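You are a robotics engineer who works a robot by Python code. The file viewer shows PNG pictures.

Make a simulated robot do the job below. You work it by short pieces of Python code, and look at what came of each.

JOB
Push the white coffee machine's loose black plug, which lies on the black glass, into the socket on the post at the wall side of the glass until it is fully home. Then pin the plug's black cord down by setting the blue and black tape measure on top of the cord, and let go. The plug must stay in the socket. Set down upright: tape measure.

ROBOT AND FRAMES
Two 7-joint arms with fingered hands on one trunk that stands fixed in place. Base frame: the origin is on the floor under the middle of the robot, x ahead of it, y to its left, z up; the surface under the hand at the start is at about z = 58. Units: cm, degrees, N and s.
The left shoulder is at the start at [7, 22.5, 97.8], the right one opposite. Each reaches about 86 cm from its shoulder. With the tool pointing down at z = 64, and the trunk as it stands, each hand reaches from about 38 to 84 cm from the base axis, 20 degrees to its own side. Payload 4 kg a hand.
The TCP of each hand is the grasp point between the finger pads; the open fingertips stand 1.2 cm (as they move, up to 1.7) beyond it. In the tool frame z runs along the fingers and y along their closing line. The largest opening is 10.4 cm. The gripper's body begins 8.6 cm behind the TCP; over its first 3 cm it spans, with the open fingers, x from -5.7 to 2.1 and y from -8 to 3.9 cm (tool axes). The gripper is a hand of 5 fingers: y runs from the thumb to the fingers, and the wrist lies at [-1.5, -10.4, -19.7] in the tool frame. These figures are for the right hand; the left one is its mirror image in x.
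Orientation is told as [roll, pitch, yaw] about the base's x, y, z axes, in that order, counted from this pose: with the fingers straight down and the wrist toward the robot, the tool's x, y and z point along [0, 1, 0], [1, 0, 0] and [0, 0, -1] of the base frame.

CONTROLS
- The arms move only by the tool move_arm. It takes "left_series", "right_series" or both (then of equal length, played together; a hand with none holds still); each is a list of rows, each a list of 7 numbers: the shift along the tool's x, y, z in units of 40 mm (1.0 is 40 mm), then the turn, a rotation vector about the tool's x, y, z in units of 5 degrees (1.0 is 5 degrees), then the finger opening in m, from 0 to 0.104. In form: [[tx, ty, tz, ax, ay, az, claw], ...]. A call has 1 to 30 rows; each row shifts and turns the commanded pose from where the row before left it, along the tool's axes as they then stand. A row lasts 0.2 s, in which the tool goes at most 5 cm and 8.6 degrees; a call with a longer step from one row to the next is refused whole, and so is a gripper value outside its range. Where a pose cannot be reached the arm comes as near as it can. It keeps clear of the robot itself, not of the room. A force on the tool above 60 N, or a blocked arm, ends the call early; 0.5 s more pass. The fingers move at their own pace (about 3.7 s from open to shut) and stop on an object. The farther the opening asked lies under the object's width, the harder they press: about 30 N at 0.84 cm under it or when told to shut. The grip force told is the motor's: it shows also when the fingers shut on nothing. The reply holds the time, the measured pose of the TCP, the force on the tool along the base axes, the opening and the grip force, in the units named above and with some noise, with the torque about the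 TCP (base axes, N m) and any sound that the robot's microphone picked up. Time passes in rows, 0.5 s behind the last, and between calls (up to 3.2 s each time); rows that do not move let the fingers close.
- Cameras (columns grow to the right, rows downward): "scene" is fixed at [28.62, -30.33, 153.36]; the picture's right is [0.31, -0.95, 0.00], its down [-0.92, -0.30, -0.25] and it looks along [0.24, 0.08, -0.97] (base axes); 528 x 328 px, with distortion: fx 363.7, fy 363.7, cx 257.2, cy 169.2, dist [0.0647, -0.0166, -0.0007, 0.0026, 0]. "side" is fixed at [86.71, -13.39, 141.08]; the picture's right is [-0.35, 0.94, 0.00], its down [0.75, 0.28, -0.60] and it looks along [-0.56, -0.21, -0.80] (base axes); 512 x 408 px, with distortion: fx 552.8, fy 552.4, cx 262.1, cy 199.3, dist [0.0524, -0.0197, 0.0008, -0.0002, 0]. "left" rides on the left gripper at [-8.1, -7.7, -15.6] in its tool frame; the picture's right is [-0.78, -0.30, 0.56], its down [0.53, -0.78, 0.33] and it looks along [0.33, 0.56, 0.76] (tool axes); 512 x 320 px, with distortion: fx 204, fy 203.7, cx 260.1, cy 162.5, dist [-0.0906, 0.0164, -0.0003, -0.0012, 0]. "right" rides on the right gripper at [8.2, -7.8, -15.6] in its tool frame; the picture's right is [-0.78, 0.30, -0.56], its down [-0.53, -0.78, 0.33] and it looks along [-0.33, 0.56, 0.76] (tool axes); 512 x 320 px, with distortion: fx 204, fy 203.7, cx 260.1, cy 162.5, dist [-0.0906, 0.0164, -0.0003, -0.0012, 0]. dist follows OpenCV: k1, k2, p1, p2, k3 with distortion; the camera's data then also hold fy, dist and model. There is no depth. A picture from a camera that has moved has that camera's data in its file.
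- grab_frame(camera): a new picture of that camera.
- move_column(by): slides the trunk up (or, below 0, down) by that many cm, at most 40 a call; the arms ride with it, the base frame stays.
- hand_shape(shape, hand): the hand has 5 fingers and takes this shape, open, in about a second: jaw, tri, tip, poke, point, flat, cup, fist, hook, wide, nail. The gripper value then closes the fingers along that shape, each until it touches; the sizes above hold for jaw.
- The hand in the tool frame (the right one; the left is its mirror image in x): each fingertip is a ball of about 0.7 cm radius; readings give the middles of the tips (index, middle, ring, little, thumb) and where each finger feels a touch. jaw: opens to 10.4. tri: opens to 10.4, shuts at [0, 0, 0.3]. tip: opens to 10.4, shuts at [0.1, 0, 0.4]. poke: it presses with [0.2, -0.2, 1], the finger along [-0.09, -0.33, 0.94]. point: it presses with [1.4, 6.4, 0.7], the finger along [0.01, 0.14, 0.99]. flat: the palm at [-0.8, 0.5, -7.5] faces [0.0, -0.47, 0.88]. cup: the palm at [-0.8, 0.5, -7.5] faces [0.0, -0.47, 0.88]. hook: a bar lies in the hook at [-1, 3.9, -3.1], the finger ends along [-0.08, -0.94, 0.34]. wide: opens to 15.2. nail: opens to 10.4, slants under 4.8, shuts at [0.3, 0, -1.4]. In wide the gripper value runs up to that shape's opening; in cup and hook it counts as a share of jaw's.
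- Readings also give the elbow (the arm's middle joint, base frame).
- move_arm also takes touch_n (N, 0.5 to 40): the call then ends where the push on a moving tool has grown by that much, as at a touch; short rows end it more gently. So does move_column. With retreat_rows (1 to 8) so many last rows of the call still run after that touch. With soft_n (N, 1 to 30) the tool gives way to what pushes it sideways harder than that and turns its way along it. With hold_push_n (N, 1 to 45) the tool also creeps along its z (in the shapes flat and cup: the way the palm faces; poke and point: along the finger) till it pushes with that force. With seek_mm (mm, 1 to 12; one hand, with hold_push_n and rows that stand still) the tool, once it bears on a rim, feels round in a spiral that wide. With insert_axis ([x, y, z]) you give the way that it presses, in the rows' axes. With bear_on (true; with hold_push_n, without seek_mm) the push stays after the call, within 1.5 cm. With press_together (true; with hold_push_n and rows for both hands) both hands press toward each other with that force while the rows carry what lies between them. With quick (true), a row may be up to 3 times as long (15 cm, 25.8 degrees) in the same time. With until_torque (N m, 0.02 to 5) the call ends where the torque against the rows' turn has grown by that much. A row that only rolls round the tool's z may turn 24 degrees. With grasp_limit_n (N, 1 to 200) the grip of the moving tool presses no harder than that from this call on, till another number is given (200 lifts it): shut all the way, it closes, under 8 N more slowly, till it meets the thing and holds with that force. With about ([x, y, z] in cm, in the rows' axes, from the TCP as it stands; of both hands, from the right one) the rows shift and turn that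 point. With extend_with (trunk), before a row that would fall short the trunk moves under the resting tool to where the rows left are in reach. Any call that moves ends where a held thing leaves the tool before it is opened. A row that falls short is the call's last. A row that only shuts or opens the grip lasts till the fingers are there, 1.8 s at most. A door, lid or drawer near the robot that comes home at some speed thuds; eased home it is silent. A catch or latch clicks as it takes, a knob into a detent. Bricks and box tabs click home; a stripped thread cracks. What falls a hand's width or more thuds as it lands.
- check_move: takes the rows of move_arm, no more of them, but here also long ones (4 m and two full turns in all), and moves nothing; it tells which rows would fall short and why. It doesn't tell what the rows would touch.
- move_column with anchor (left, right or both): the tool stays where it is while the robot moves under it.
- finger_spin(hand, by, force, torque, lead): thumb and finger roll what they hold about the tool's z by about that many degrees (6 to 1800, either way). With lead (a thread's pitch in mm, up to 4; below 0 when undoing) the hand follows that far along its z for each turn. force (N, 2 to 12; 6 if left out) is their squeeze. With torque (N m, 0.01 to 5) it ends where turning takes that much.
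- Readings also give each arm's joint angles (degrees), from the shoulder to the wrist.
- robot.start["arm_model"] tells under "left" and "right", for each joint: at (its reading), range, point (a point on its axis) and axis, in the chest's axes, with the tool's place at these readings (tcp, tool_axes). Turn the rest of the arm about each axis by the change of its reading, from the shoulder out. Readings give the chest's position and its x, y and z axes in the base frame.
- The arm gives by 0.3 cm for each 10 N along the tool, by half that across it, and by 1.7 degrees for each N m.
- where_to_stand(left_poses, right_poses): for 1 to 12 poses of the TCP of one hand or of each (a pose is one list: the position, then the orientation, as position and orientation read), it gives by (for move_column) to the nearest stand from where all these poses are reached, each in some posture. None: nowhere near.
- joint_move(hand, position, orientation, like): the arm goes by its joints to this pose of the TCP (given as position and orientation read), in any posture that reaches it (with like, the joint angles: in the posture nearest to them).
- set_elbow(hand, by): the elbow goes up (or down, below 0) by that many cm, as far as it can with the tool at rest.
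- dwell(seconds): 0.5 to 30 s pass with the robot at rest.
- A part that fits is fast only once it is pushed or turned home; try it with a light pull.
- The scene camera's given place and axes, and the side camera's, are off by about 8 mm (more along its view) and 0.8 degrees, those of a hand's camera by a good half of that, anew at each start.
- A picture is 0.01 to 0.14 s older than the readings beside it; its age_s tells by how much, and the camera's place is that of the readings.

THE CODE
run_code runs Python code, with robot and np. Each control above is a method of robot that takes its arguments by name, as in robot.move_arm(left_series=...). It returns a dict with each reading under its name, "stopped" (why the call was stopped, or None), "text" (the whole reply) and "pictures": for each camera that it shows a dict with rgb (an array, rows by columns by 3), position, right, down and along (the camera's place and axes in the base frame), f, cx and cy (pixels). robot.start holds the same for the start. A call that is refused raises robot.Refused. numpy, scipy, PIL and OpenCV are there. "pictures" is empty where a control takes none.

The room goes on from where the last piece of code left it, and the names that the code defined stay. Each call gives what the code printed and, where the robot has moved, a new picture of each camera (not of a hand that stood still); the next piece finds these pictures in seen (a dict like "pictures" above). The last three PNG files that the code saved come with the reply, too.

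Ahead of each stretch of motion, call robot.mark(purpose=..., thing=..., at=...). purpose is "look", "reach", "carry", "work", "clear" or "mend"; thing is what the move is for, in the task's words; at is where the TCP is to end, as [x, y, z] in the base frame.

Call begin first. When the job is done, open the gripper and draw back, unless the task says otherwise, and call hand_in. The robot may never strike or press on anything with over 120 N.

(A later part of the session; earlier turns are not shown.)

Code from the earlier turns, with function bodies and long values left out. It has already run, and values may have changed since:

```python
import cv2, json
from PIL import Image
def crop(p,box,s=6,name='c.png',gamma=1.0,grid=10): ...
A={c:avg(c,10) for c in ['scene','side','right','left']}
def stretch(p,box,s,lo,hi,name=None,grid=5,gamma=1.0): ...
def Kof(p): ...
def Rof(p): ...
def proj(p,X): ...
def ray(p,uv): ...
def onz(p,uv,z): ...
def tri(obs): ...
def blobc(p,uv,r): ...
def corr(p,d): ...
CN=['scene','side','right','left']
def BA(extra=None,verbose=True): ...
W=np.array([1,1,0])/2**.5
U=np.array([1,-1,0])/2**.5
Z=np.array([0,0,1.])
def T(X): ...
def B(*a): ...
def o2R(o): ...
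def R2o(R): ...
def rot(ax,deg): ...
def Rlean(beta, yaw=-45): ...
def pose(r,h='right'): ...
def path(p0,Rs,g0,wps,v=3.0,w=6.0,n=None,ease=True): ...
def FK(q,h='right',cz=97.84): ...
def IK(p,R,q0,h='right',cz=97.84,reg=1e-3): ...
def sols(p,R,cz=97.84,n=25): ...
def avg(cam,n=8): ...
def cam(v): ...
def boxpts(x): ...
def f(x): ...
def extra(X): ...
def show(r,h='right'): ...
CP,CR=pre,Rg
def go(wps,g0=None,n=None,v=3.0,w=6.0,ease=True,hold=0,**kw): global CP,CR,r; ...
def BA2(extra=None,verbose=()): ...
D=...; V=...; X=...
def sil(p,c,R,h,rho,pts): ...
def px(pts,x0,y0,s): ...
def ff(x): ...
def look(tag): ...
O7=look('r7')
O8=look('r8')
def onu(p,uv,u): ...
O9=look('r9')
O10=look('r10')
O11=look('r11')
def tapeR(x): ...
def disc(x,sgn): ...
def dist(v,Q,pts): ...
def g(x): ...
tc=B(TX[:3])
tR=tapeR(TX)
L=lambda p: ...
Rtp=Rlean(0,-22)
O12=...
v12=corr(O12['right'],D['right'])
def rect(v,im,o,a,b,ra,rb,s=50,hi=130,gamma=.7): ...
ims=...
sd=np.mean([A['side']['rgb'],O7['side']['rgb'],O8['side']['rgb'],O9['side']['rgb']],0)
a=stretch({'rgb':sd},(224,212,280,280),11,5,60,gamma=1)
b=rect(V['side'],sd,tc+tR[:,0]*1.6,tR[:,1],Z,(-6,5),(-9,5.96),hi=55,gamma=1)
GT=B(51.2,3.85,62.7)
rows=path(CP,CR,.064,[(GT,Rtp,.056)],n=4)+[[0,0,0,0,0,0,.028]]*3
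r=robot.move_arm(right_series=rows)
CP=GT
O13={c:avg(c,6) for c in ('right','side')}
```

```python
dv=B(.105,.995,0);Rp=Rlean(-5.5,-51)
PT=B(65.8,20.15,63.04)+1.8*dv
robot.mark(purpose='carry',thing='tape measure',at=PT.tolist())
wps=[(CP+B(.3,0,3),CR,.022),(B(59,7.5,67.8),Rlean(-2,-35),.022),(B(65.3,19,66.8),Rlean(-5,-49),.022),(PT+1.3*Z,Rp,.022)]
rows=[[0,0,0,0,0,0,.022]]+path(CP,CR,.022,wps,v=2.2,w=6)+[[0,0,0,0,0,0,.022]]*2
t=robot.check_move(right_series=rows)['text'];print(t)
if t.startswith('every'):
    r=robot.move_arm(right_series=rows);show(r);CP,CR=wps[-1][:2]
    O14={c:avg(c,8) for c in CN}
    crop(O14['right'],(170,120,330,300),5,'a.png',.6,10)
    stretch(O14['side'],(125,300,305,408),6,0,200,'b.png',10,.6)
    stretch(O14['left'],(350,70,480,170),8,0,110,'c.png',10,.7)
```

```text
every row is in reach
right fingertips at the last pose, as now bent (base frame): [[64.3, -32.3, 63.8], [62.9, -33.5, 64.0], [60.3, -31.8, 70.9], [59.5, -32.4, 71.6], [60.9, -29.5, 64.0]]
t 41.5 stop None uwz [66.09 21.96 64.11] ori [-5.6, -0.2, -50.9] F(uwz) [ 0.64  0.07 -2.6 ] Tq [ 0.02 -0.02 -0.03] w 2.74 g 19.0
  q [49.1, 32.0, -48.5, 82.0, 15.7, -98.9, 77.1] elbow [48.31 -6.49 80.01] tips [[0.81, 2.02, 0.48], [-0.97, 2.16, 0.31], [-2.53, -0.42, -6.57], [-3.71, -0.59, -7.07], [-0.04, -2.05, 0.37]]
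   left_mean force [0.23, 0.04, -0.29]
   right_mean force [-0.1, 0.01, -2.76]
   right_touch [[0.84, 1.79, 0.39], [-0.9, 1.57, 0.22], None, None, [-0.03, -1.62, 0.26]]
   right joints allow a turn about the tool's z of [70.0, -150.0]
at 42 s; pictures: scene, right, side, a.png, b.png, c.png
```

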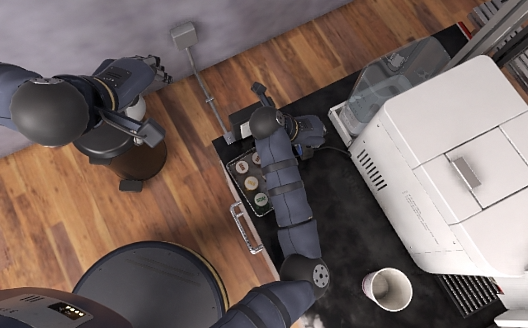

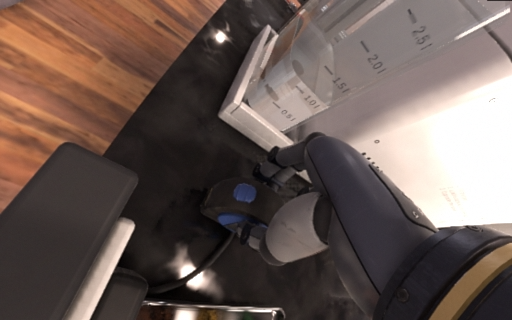

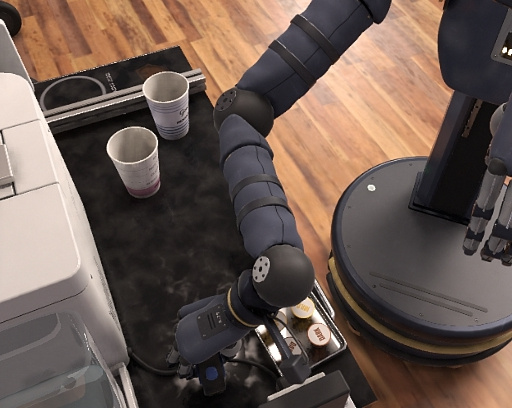

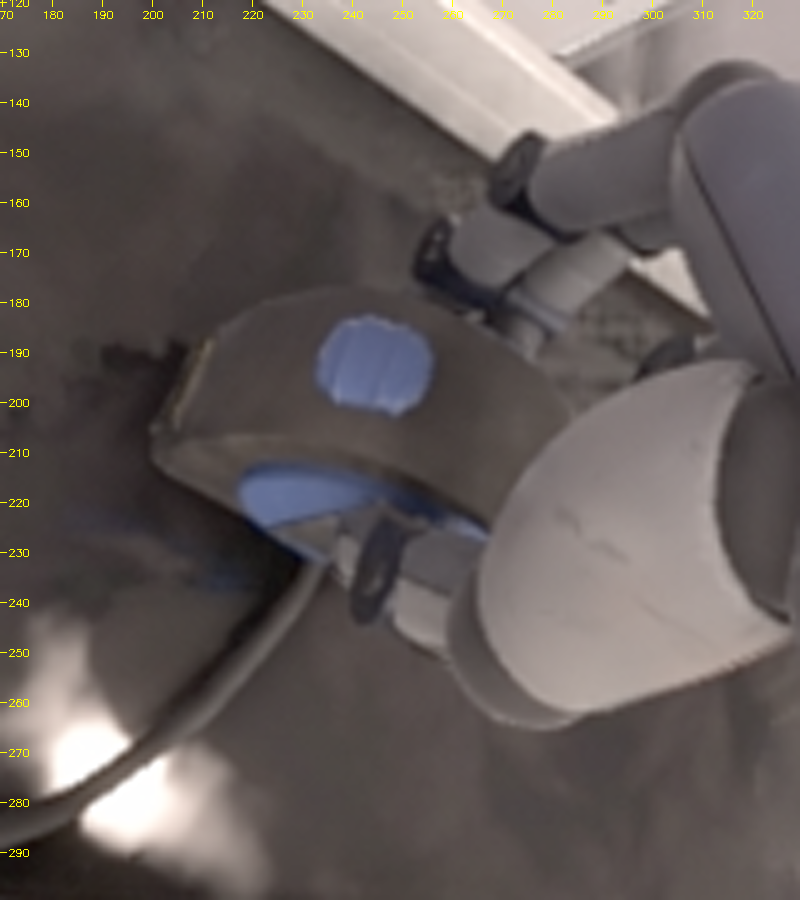

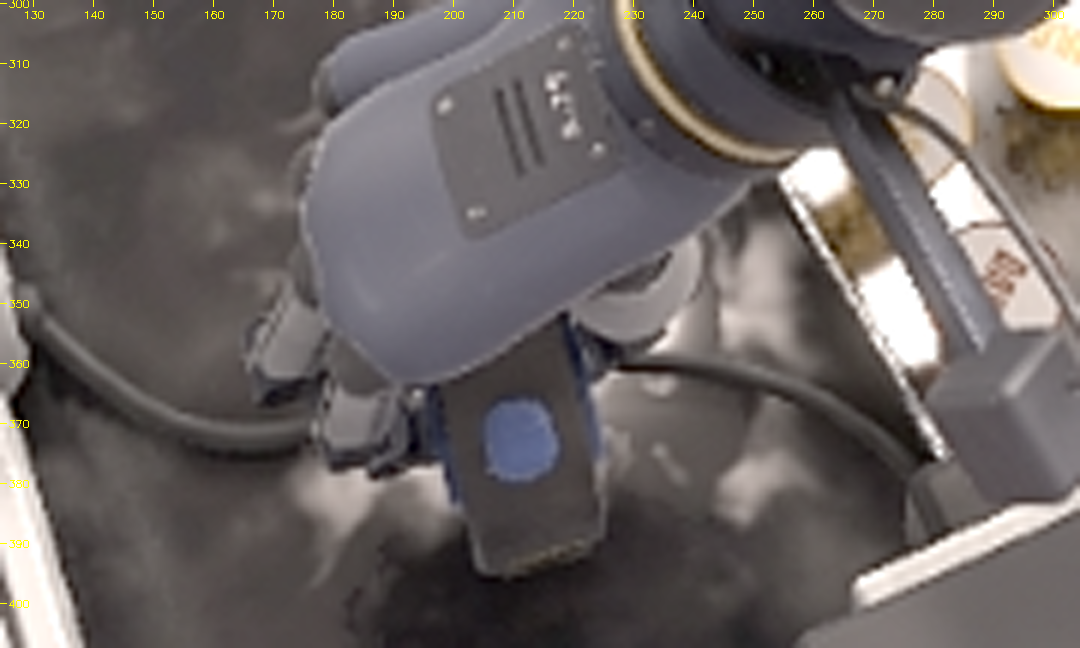

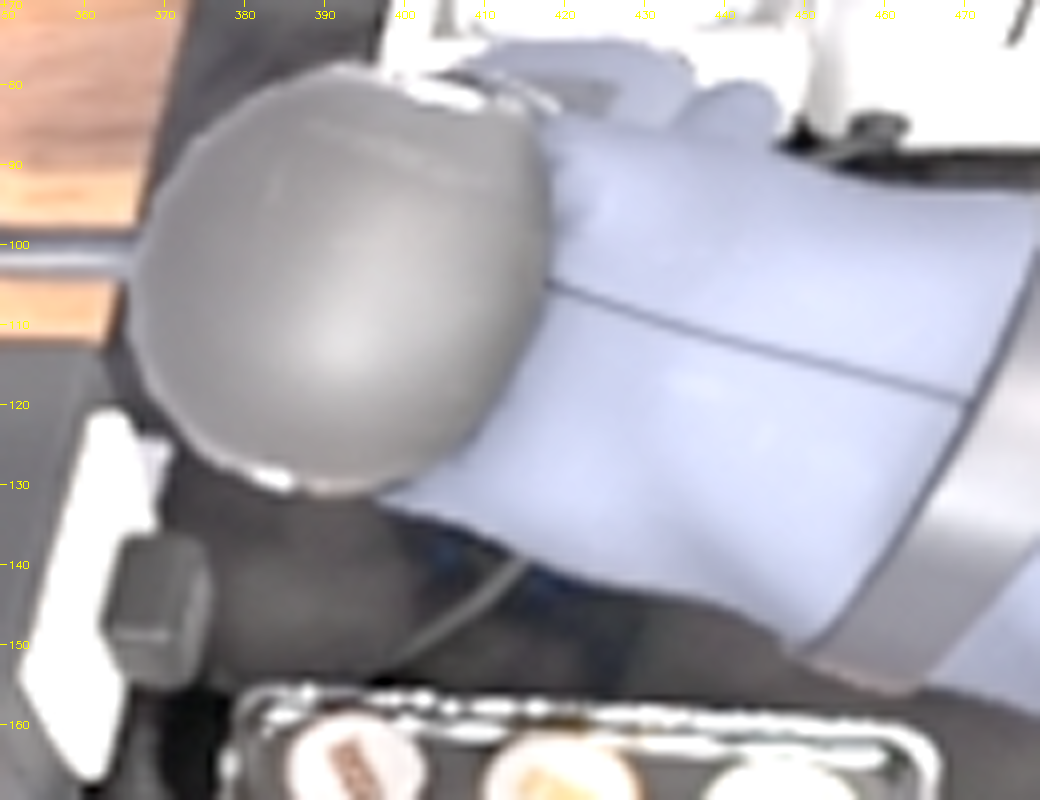

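```python
print(T(onz(V['side'],(214,393),59.2)))
go([(CP-1.7*Z,CR,.022)],n=8,ease=False,touch_n=4.5)
O15={c:avg(c,8) for c in CN}
crop(O15['right'],(170,120,330,300),5,'a.png',.6,10)
stretch(O15['side'],(125,300,305,408),6,0,200,'b.png',10,.6)
stretch(O15['scene'],(285,120,345,175),14,0,110,'c.png',5,.7);
```

```text
[66.55 24.96 59.2 ]
t 43.7 stop stopped in row 8 (right hand): the force on the tool changed by as much as was asked; the commanded pose now lies on the row's line, as far along as the tool got uwz [66.09 22.07 63.12] ori [-5.6, -0.2, -50.9] F(uwz) [ 0.71  0.42 -1.  ] Tq [-0.01  0.04  0.01] w 2.76 g 19.0
  q [48.4, 31.5, -48.6, 80.9, 15.0, -97.7, 77.4] elbow [48.47 -6.39 79.3 ] tips [[0.81, 2.02, 0.48], [-0.97, 2.16, 0.31], [-2.53, -0.42, -6.57], [-3.71, -0.59, -7.07], [-0.04, -2.05, 0.37]]
   right_touch [[0.84, 1.67, 0.41], [-0.9, 1.61, 0.28], None, None, [-0.03, -1.52, 0.27]]
   right joints allow a turn about the tool's z of [70.0, -150.0]
   stopped in row 8 (right hand) the force on the tool changed by as much as was asked; the commanded pose now lies on the row's line, as far along as the tool got
  cmd [66.09 22.07 63.12] [ -5.6  -0.2 -50.9]
at 44 s; pictures: scene, right, side, a.png, b.png, c.png
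```

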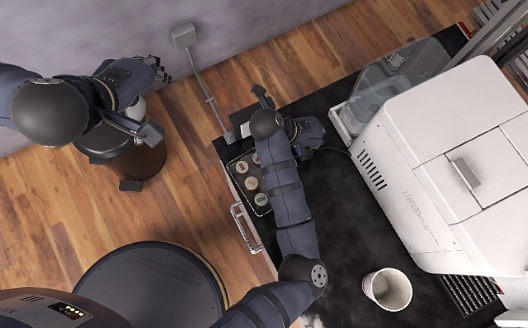

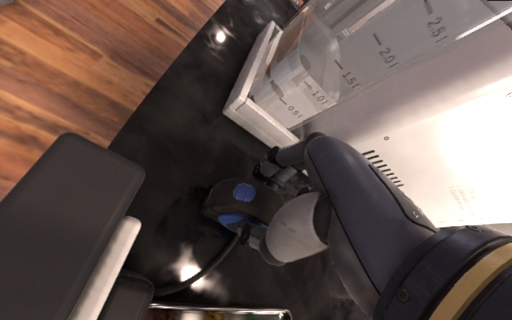

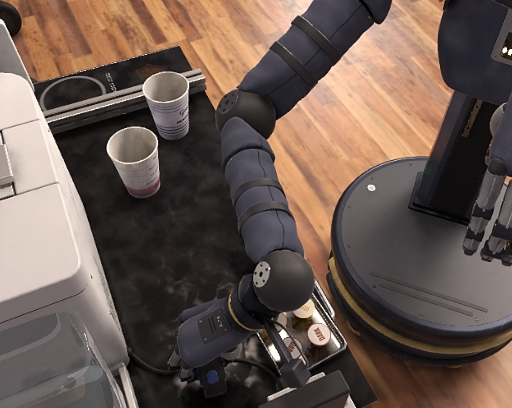

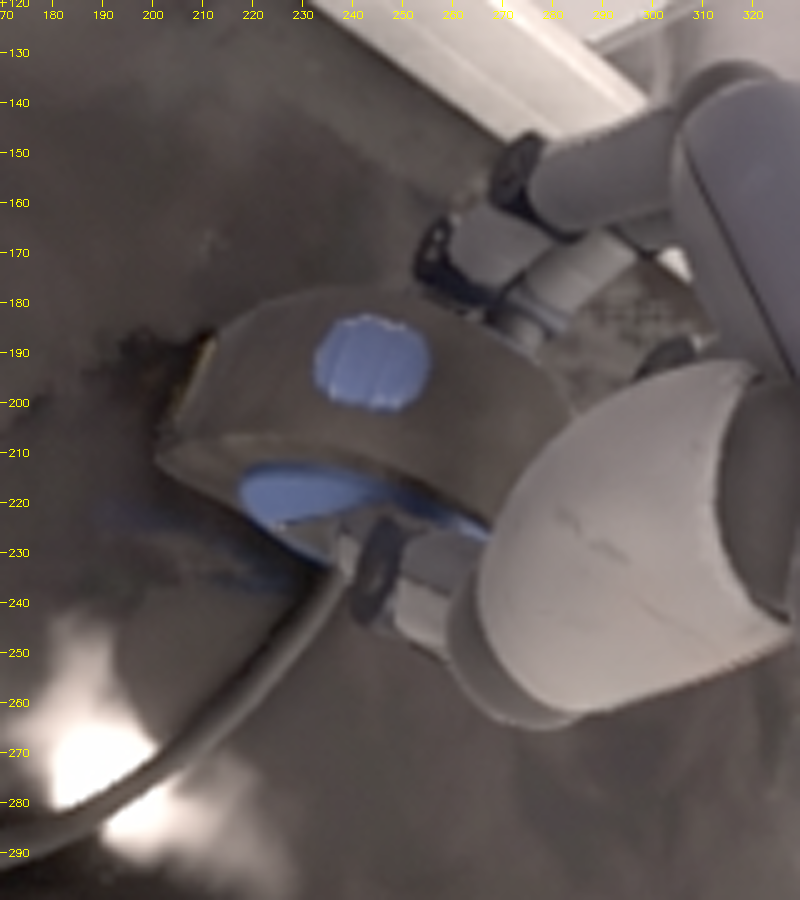

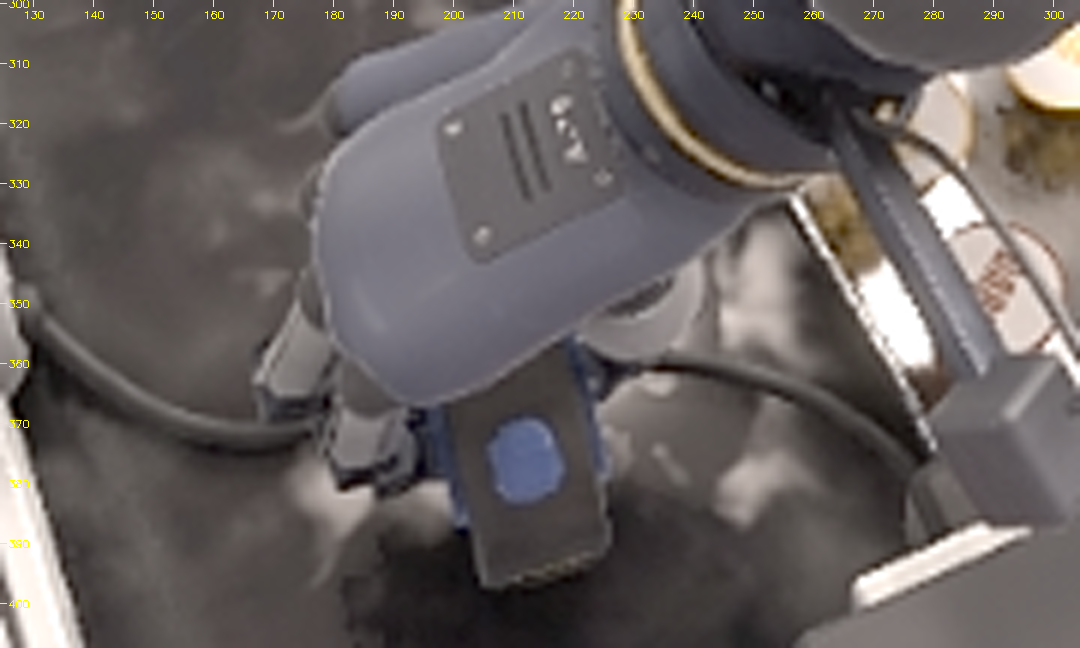

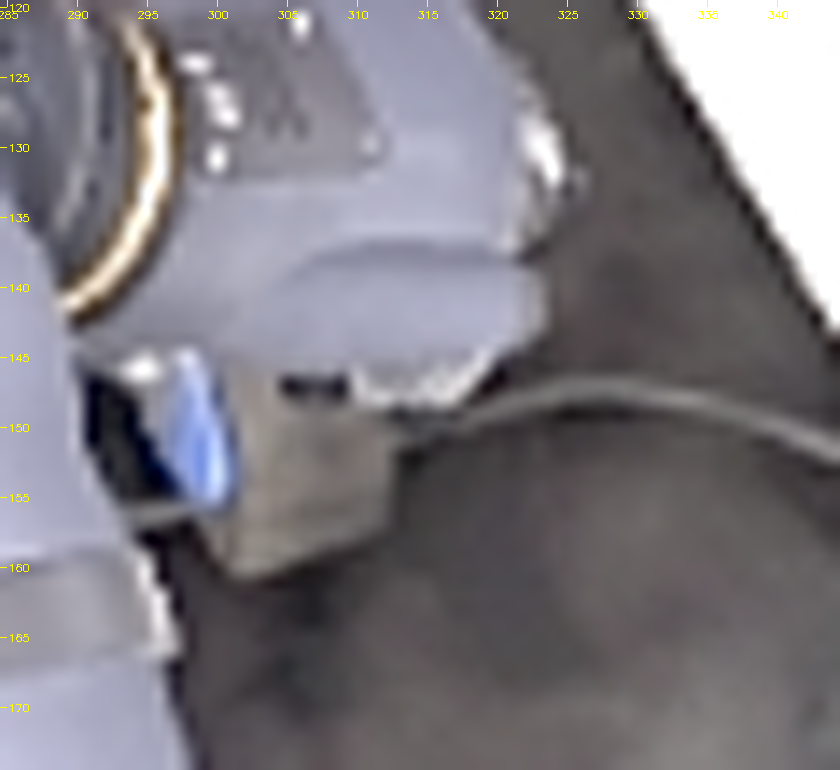

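```python
END=B(60,8,77)
robot.mark(purpose='clear',thing='tape measure',at=END.tolist())
rows=path(CP,CR,.022,[(CP-.08*Z,CR,.03)],n=1)+[[0,0,0,0,0,0,.06]]
r=robot.move_arm(right_series=rows);show(r);CP=CP-.08*Z
O16={c:avg(c,8) for c in CN}
crop(O16['right'],(170,120,330,300),5,'a.png',.6,10)
stretch(O16['side'],(125,300,305,408),6,0,200,'b.png',10,.6)
stretch(O16['scene'],(285,120,345,175),14,0,110,'c.png',5,.7);
```

```text
t 45.4 stop None uwz [66.09 21.94 63.06] ori [-5.6, -0.2, -50.9] F(uwz) [-0.42 -0.42 -0.5 ] Tq [ 0.02  0.02 -0.01] w 5.87 g 0.1
  q [48.2, 31.6, -48.6, 81.0, 15.0, -97.6, 77.5] elbow [47.99 -6.14 79.69] tips [[0.76, 3.57, 0.41], [-0.94, 3.7, 0.24], [-2.44, -0.56, -5.56], [-3.73, -0.8, -6.25], [-0.07, -3.76, 0.26]]
   right joints allow a turn about the tool's z of [70.0, -150.0]
at 45 s; pictures: scene, right, side, a.png, b.png, c.png
```

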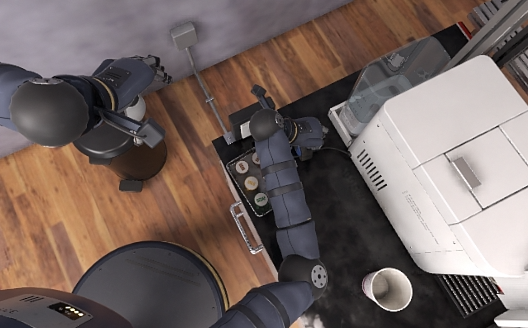

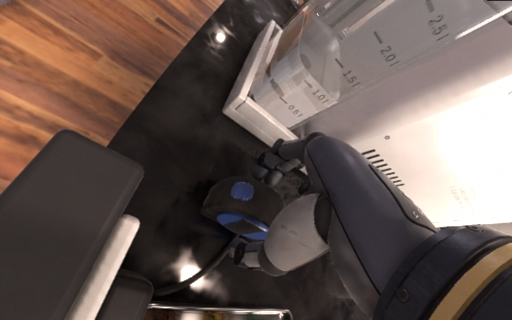

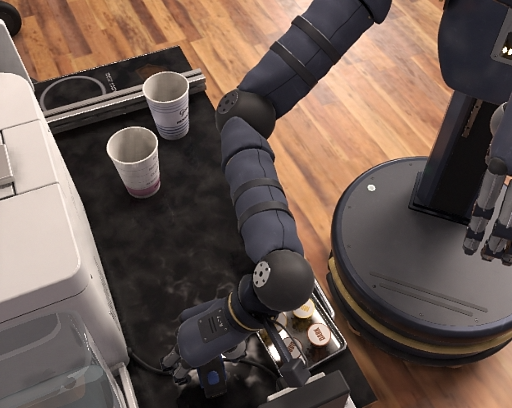

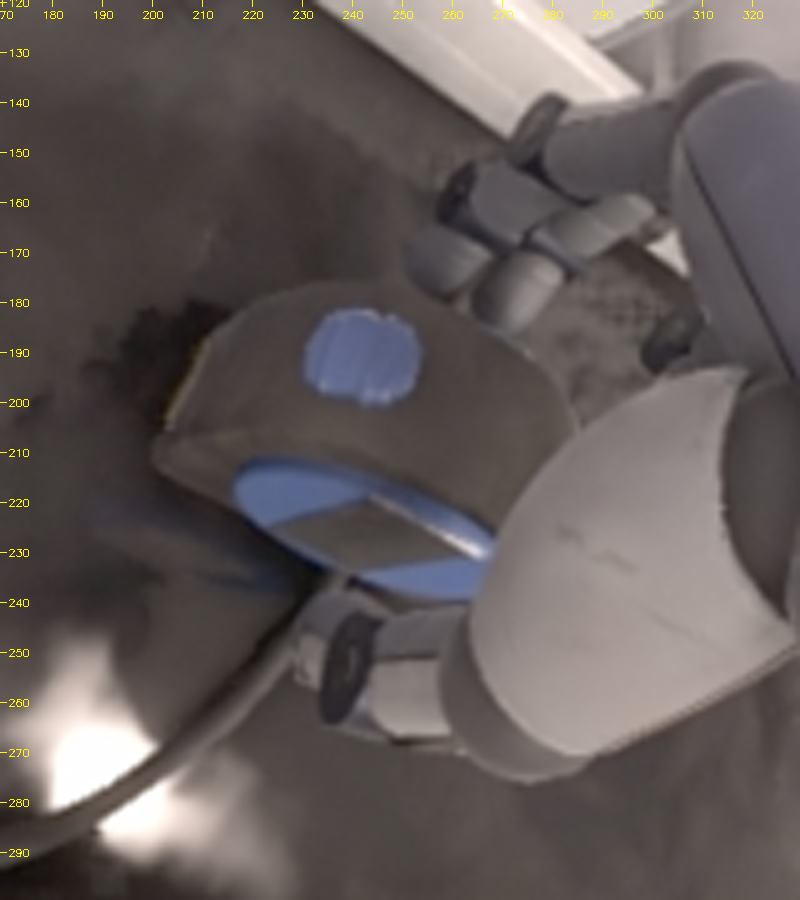

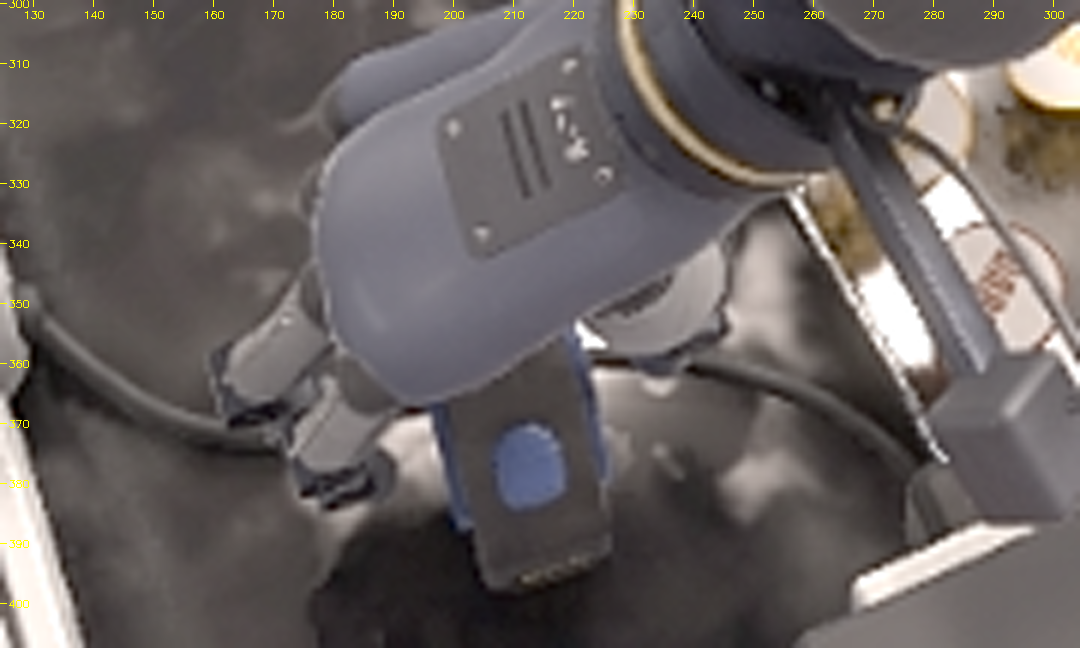

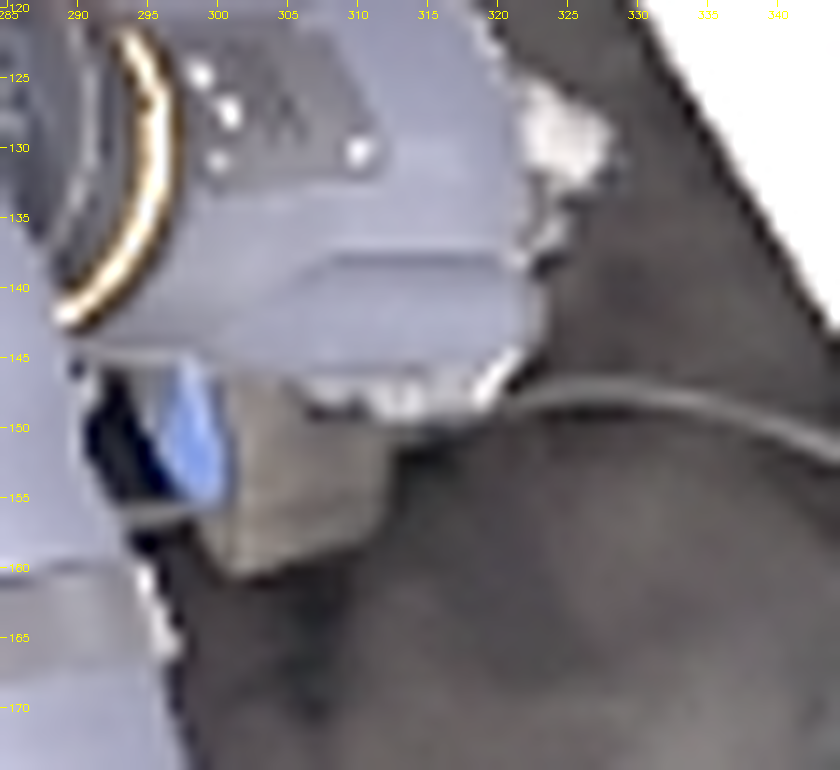

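```python
wps=[(CP+B(0,.2,5),Rlean(-3,-51),.06),(CP+B(-1.5,-3,9.5),Rlean(5,-48),.07),(END,Rlean(15,-42),.08)]
t=robot.check_move(right_series=path(CP,CR,.06,wps,v=2.6))['text'];print(t)
if t.startswith('every'):
    go(wps,g0=.06,v=2.6)
    O17={c:avg(c,8) for c in CN}
    Image.fromarray(np.hstack([stretch(O17['scene'],(235,110,355,190),7,0,130,None,10,.7),stretch(O17['left'],(350,85,470,165),7,0,130,None,10,.7)])).save('a.png')
    stretch(O17['side'],(125,300,355,408),5,0,200,'b.png',10,.6)
    crop(O17['right'],(40,40,260,200),5,'c.png',.6,10)
```

```text
every row is in reach
right fingertips at the last pose, as now bent (base frame): [[51.2, -38.6, 76.7], [50.2, -39.9, 76.4], [44.9, -39.3, 81.7], [43.9, -40.1, 81.9], [45.2, -34.2, 76.6]]
t 48.3 stop None uwz [60.    8.01 77.  ] ori [15.2, 0.1, -42.3] F(uwz) [-1.27  0.    0.4 ] Tq [-0.01  0.05 -0.02] w 7.79 g 0.0
  q [18.6, 70.7, -14.2, 128.6, 43.3, -87.3, 85.8] elbow [ 46.55 -28.87  87.81] tips [[0.88, 4.66, 0.41], [-0.91, 4.75, 0.31], [-2.5, -0.67, -5.51], [-3.73, -0.8, -6.25], [-0.03, -4.74, 0.26]]
   right joints allow a turn about the tool's z of [90.0, -90.0]
  cmd [60.  8. 77.] [ 15.   0. -42.]
at 48 s; pictures: scene, right, side, a.png, b.png, c.png
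```

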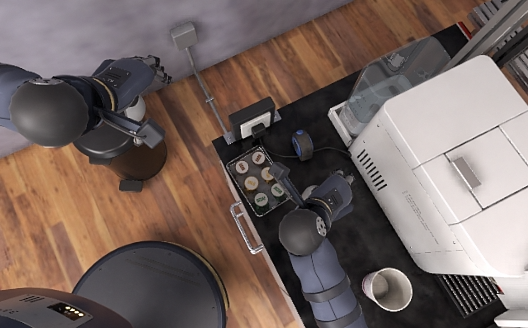

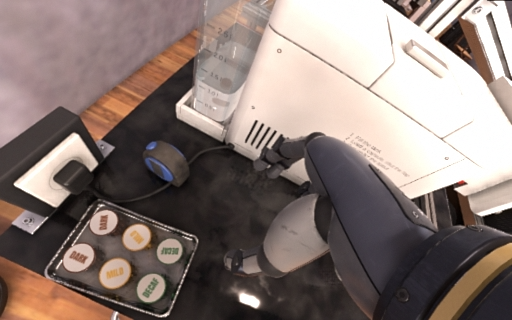

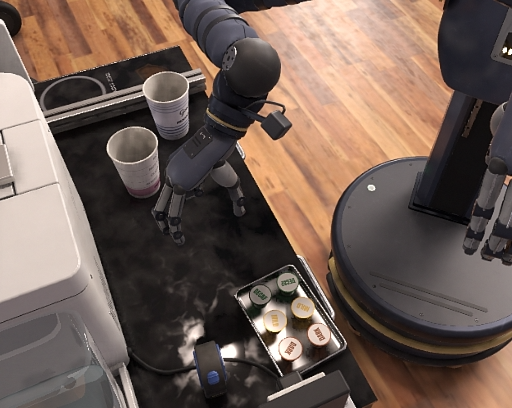

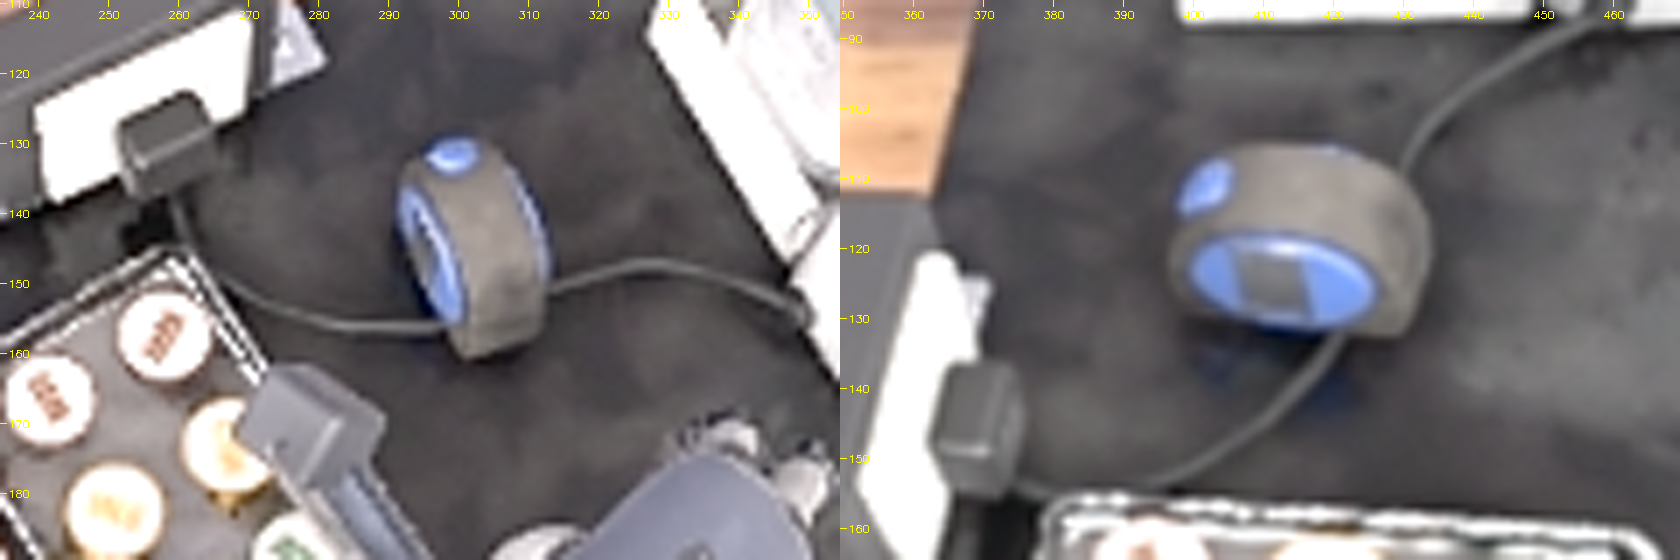

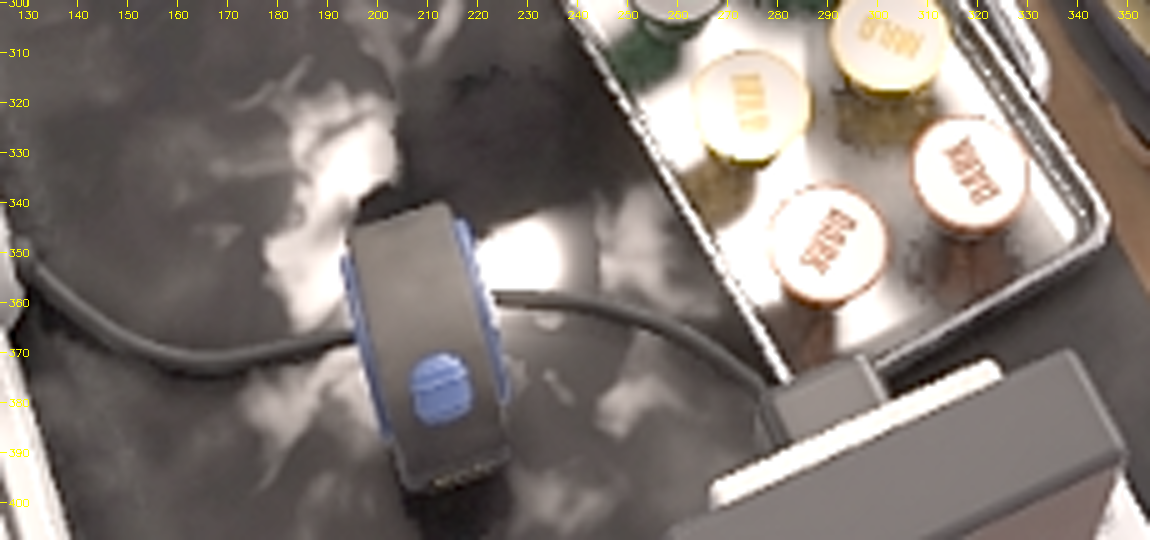

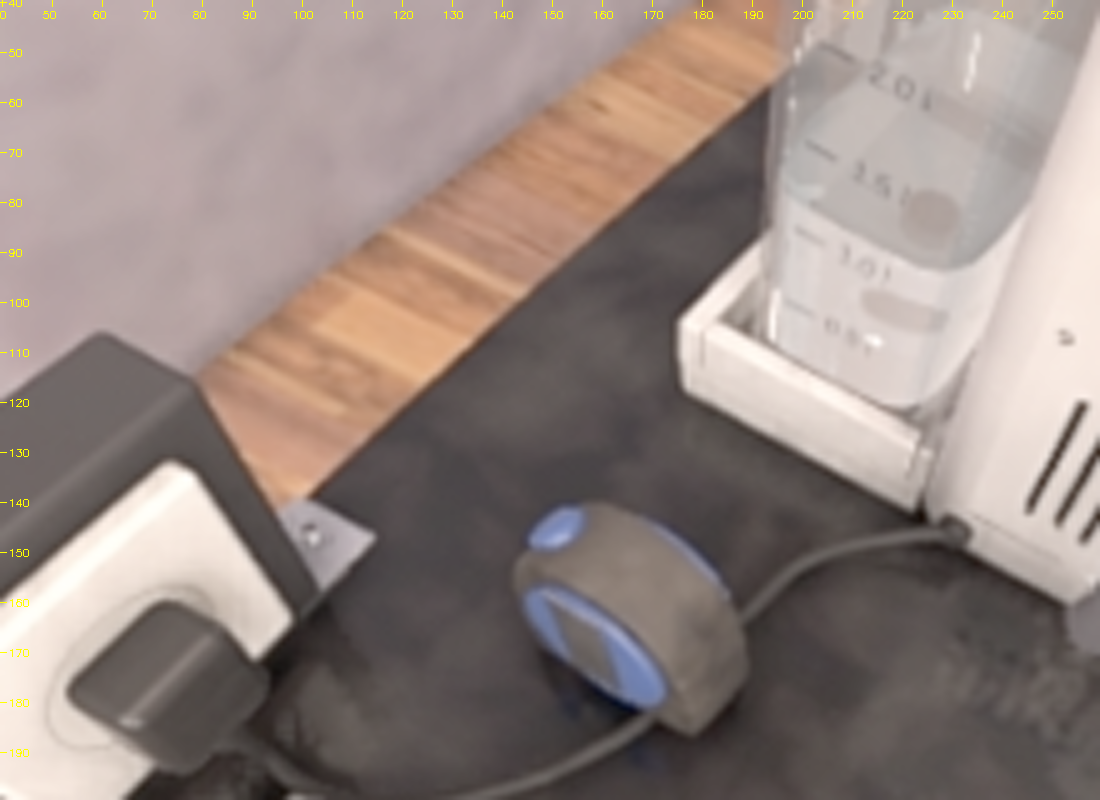

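```python
robot.dwell(seconds=3)
O18={c:avg(c,10) for c in ('side','scene')}
Image.fromarray(np.vstack([np.hstack([crop(o['side'],(270,360,310,395),9,None,.6,5) for o in (O10,O11,O12,O18)]),np.hstack([crop(o['scene'],(246,118,270,142),15,None,.7,5) for o in (O10,O11,O12,O18)])])).save('a.png')
Image.fromarray(np.hstack([crop(o['side'],(180,335,240,405),8,None,.6,5) for o in (O16,O17,O18)])).save('b.png')
for o in (O10,O11,O12,O17,O18):
    ws=np.linspace(30.0,31.9,96);im=o['scene']['rgb'].mean(2).astype(np.float32);prof=0
    for u in np.linspace(56,57.8,10):
        uv=proj(V['scene'],[B(u,w,65.6) for w in ws]).astype(np.float32);prof=prof+cv2.remap(im,uv[None,:,0],uv[None,:,1],cv2.INTER_LINEAR)[0]
    print(ws[np.argmax(prof>(prof[0]+prof[-1])/2)].round(2))
```

```text
30.82
31.06
31.02
31.02
31.02
at 51 s; pictures: scene, side, a.png, b.png
```

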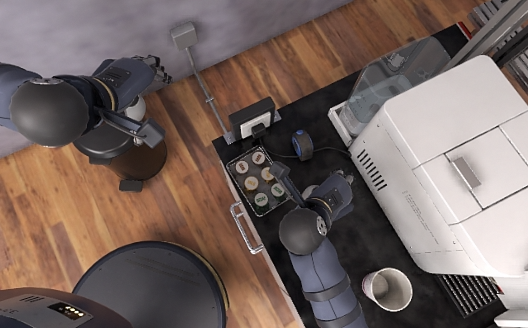

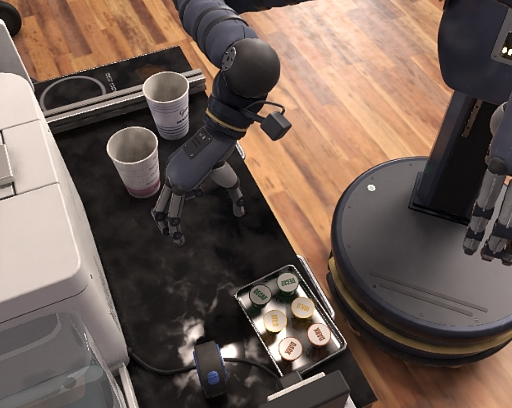

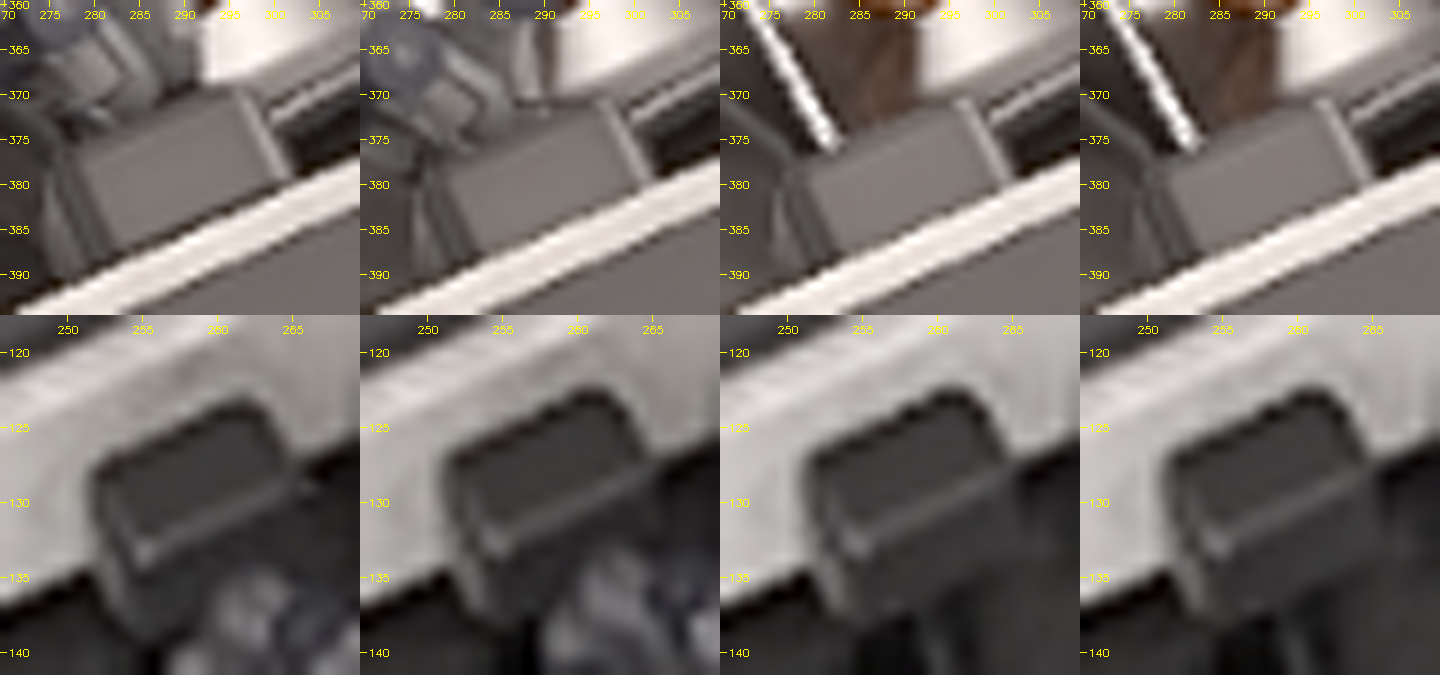

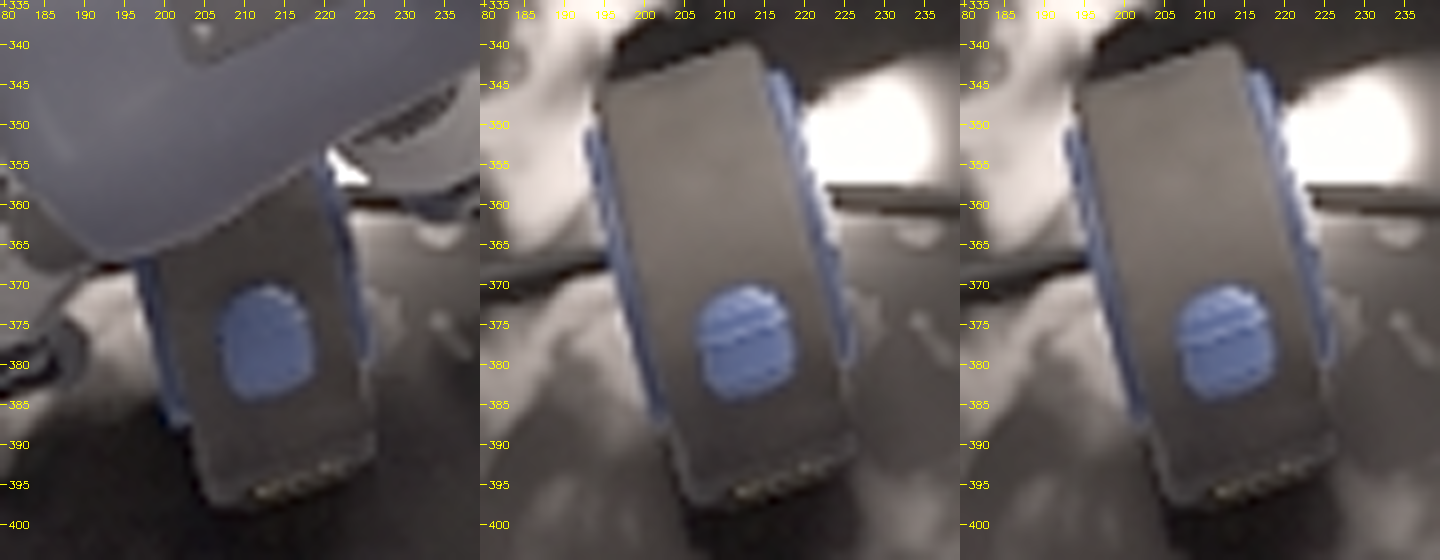

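Request:
hand_in()

```text
Handed in.
```

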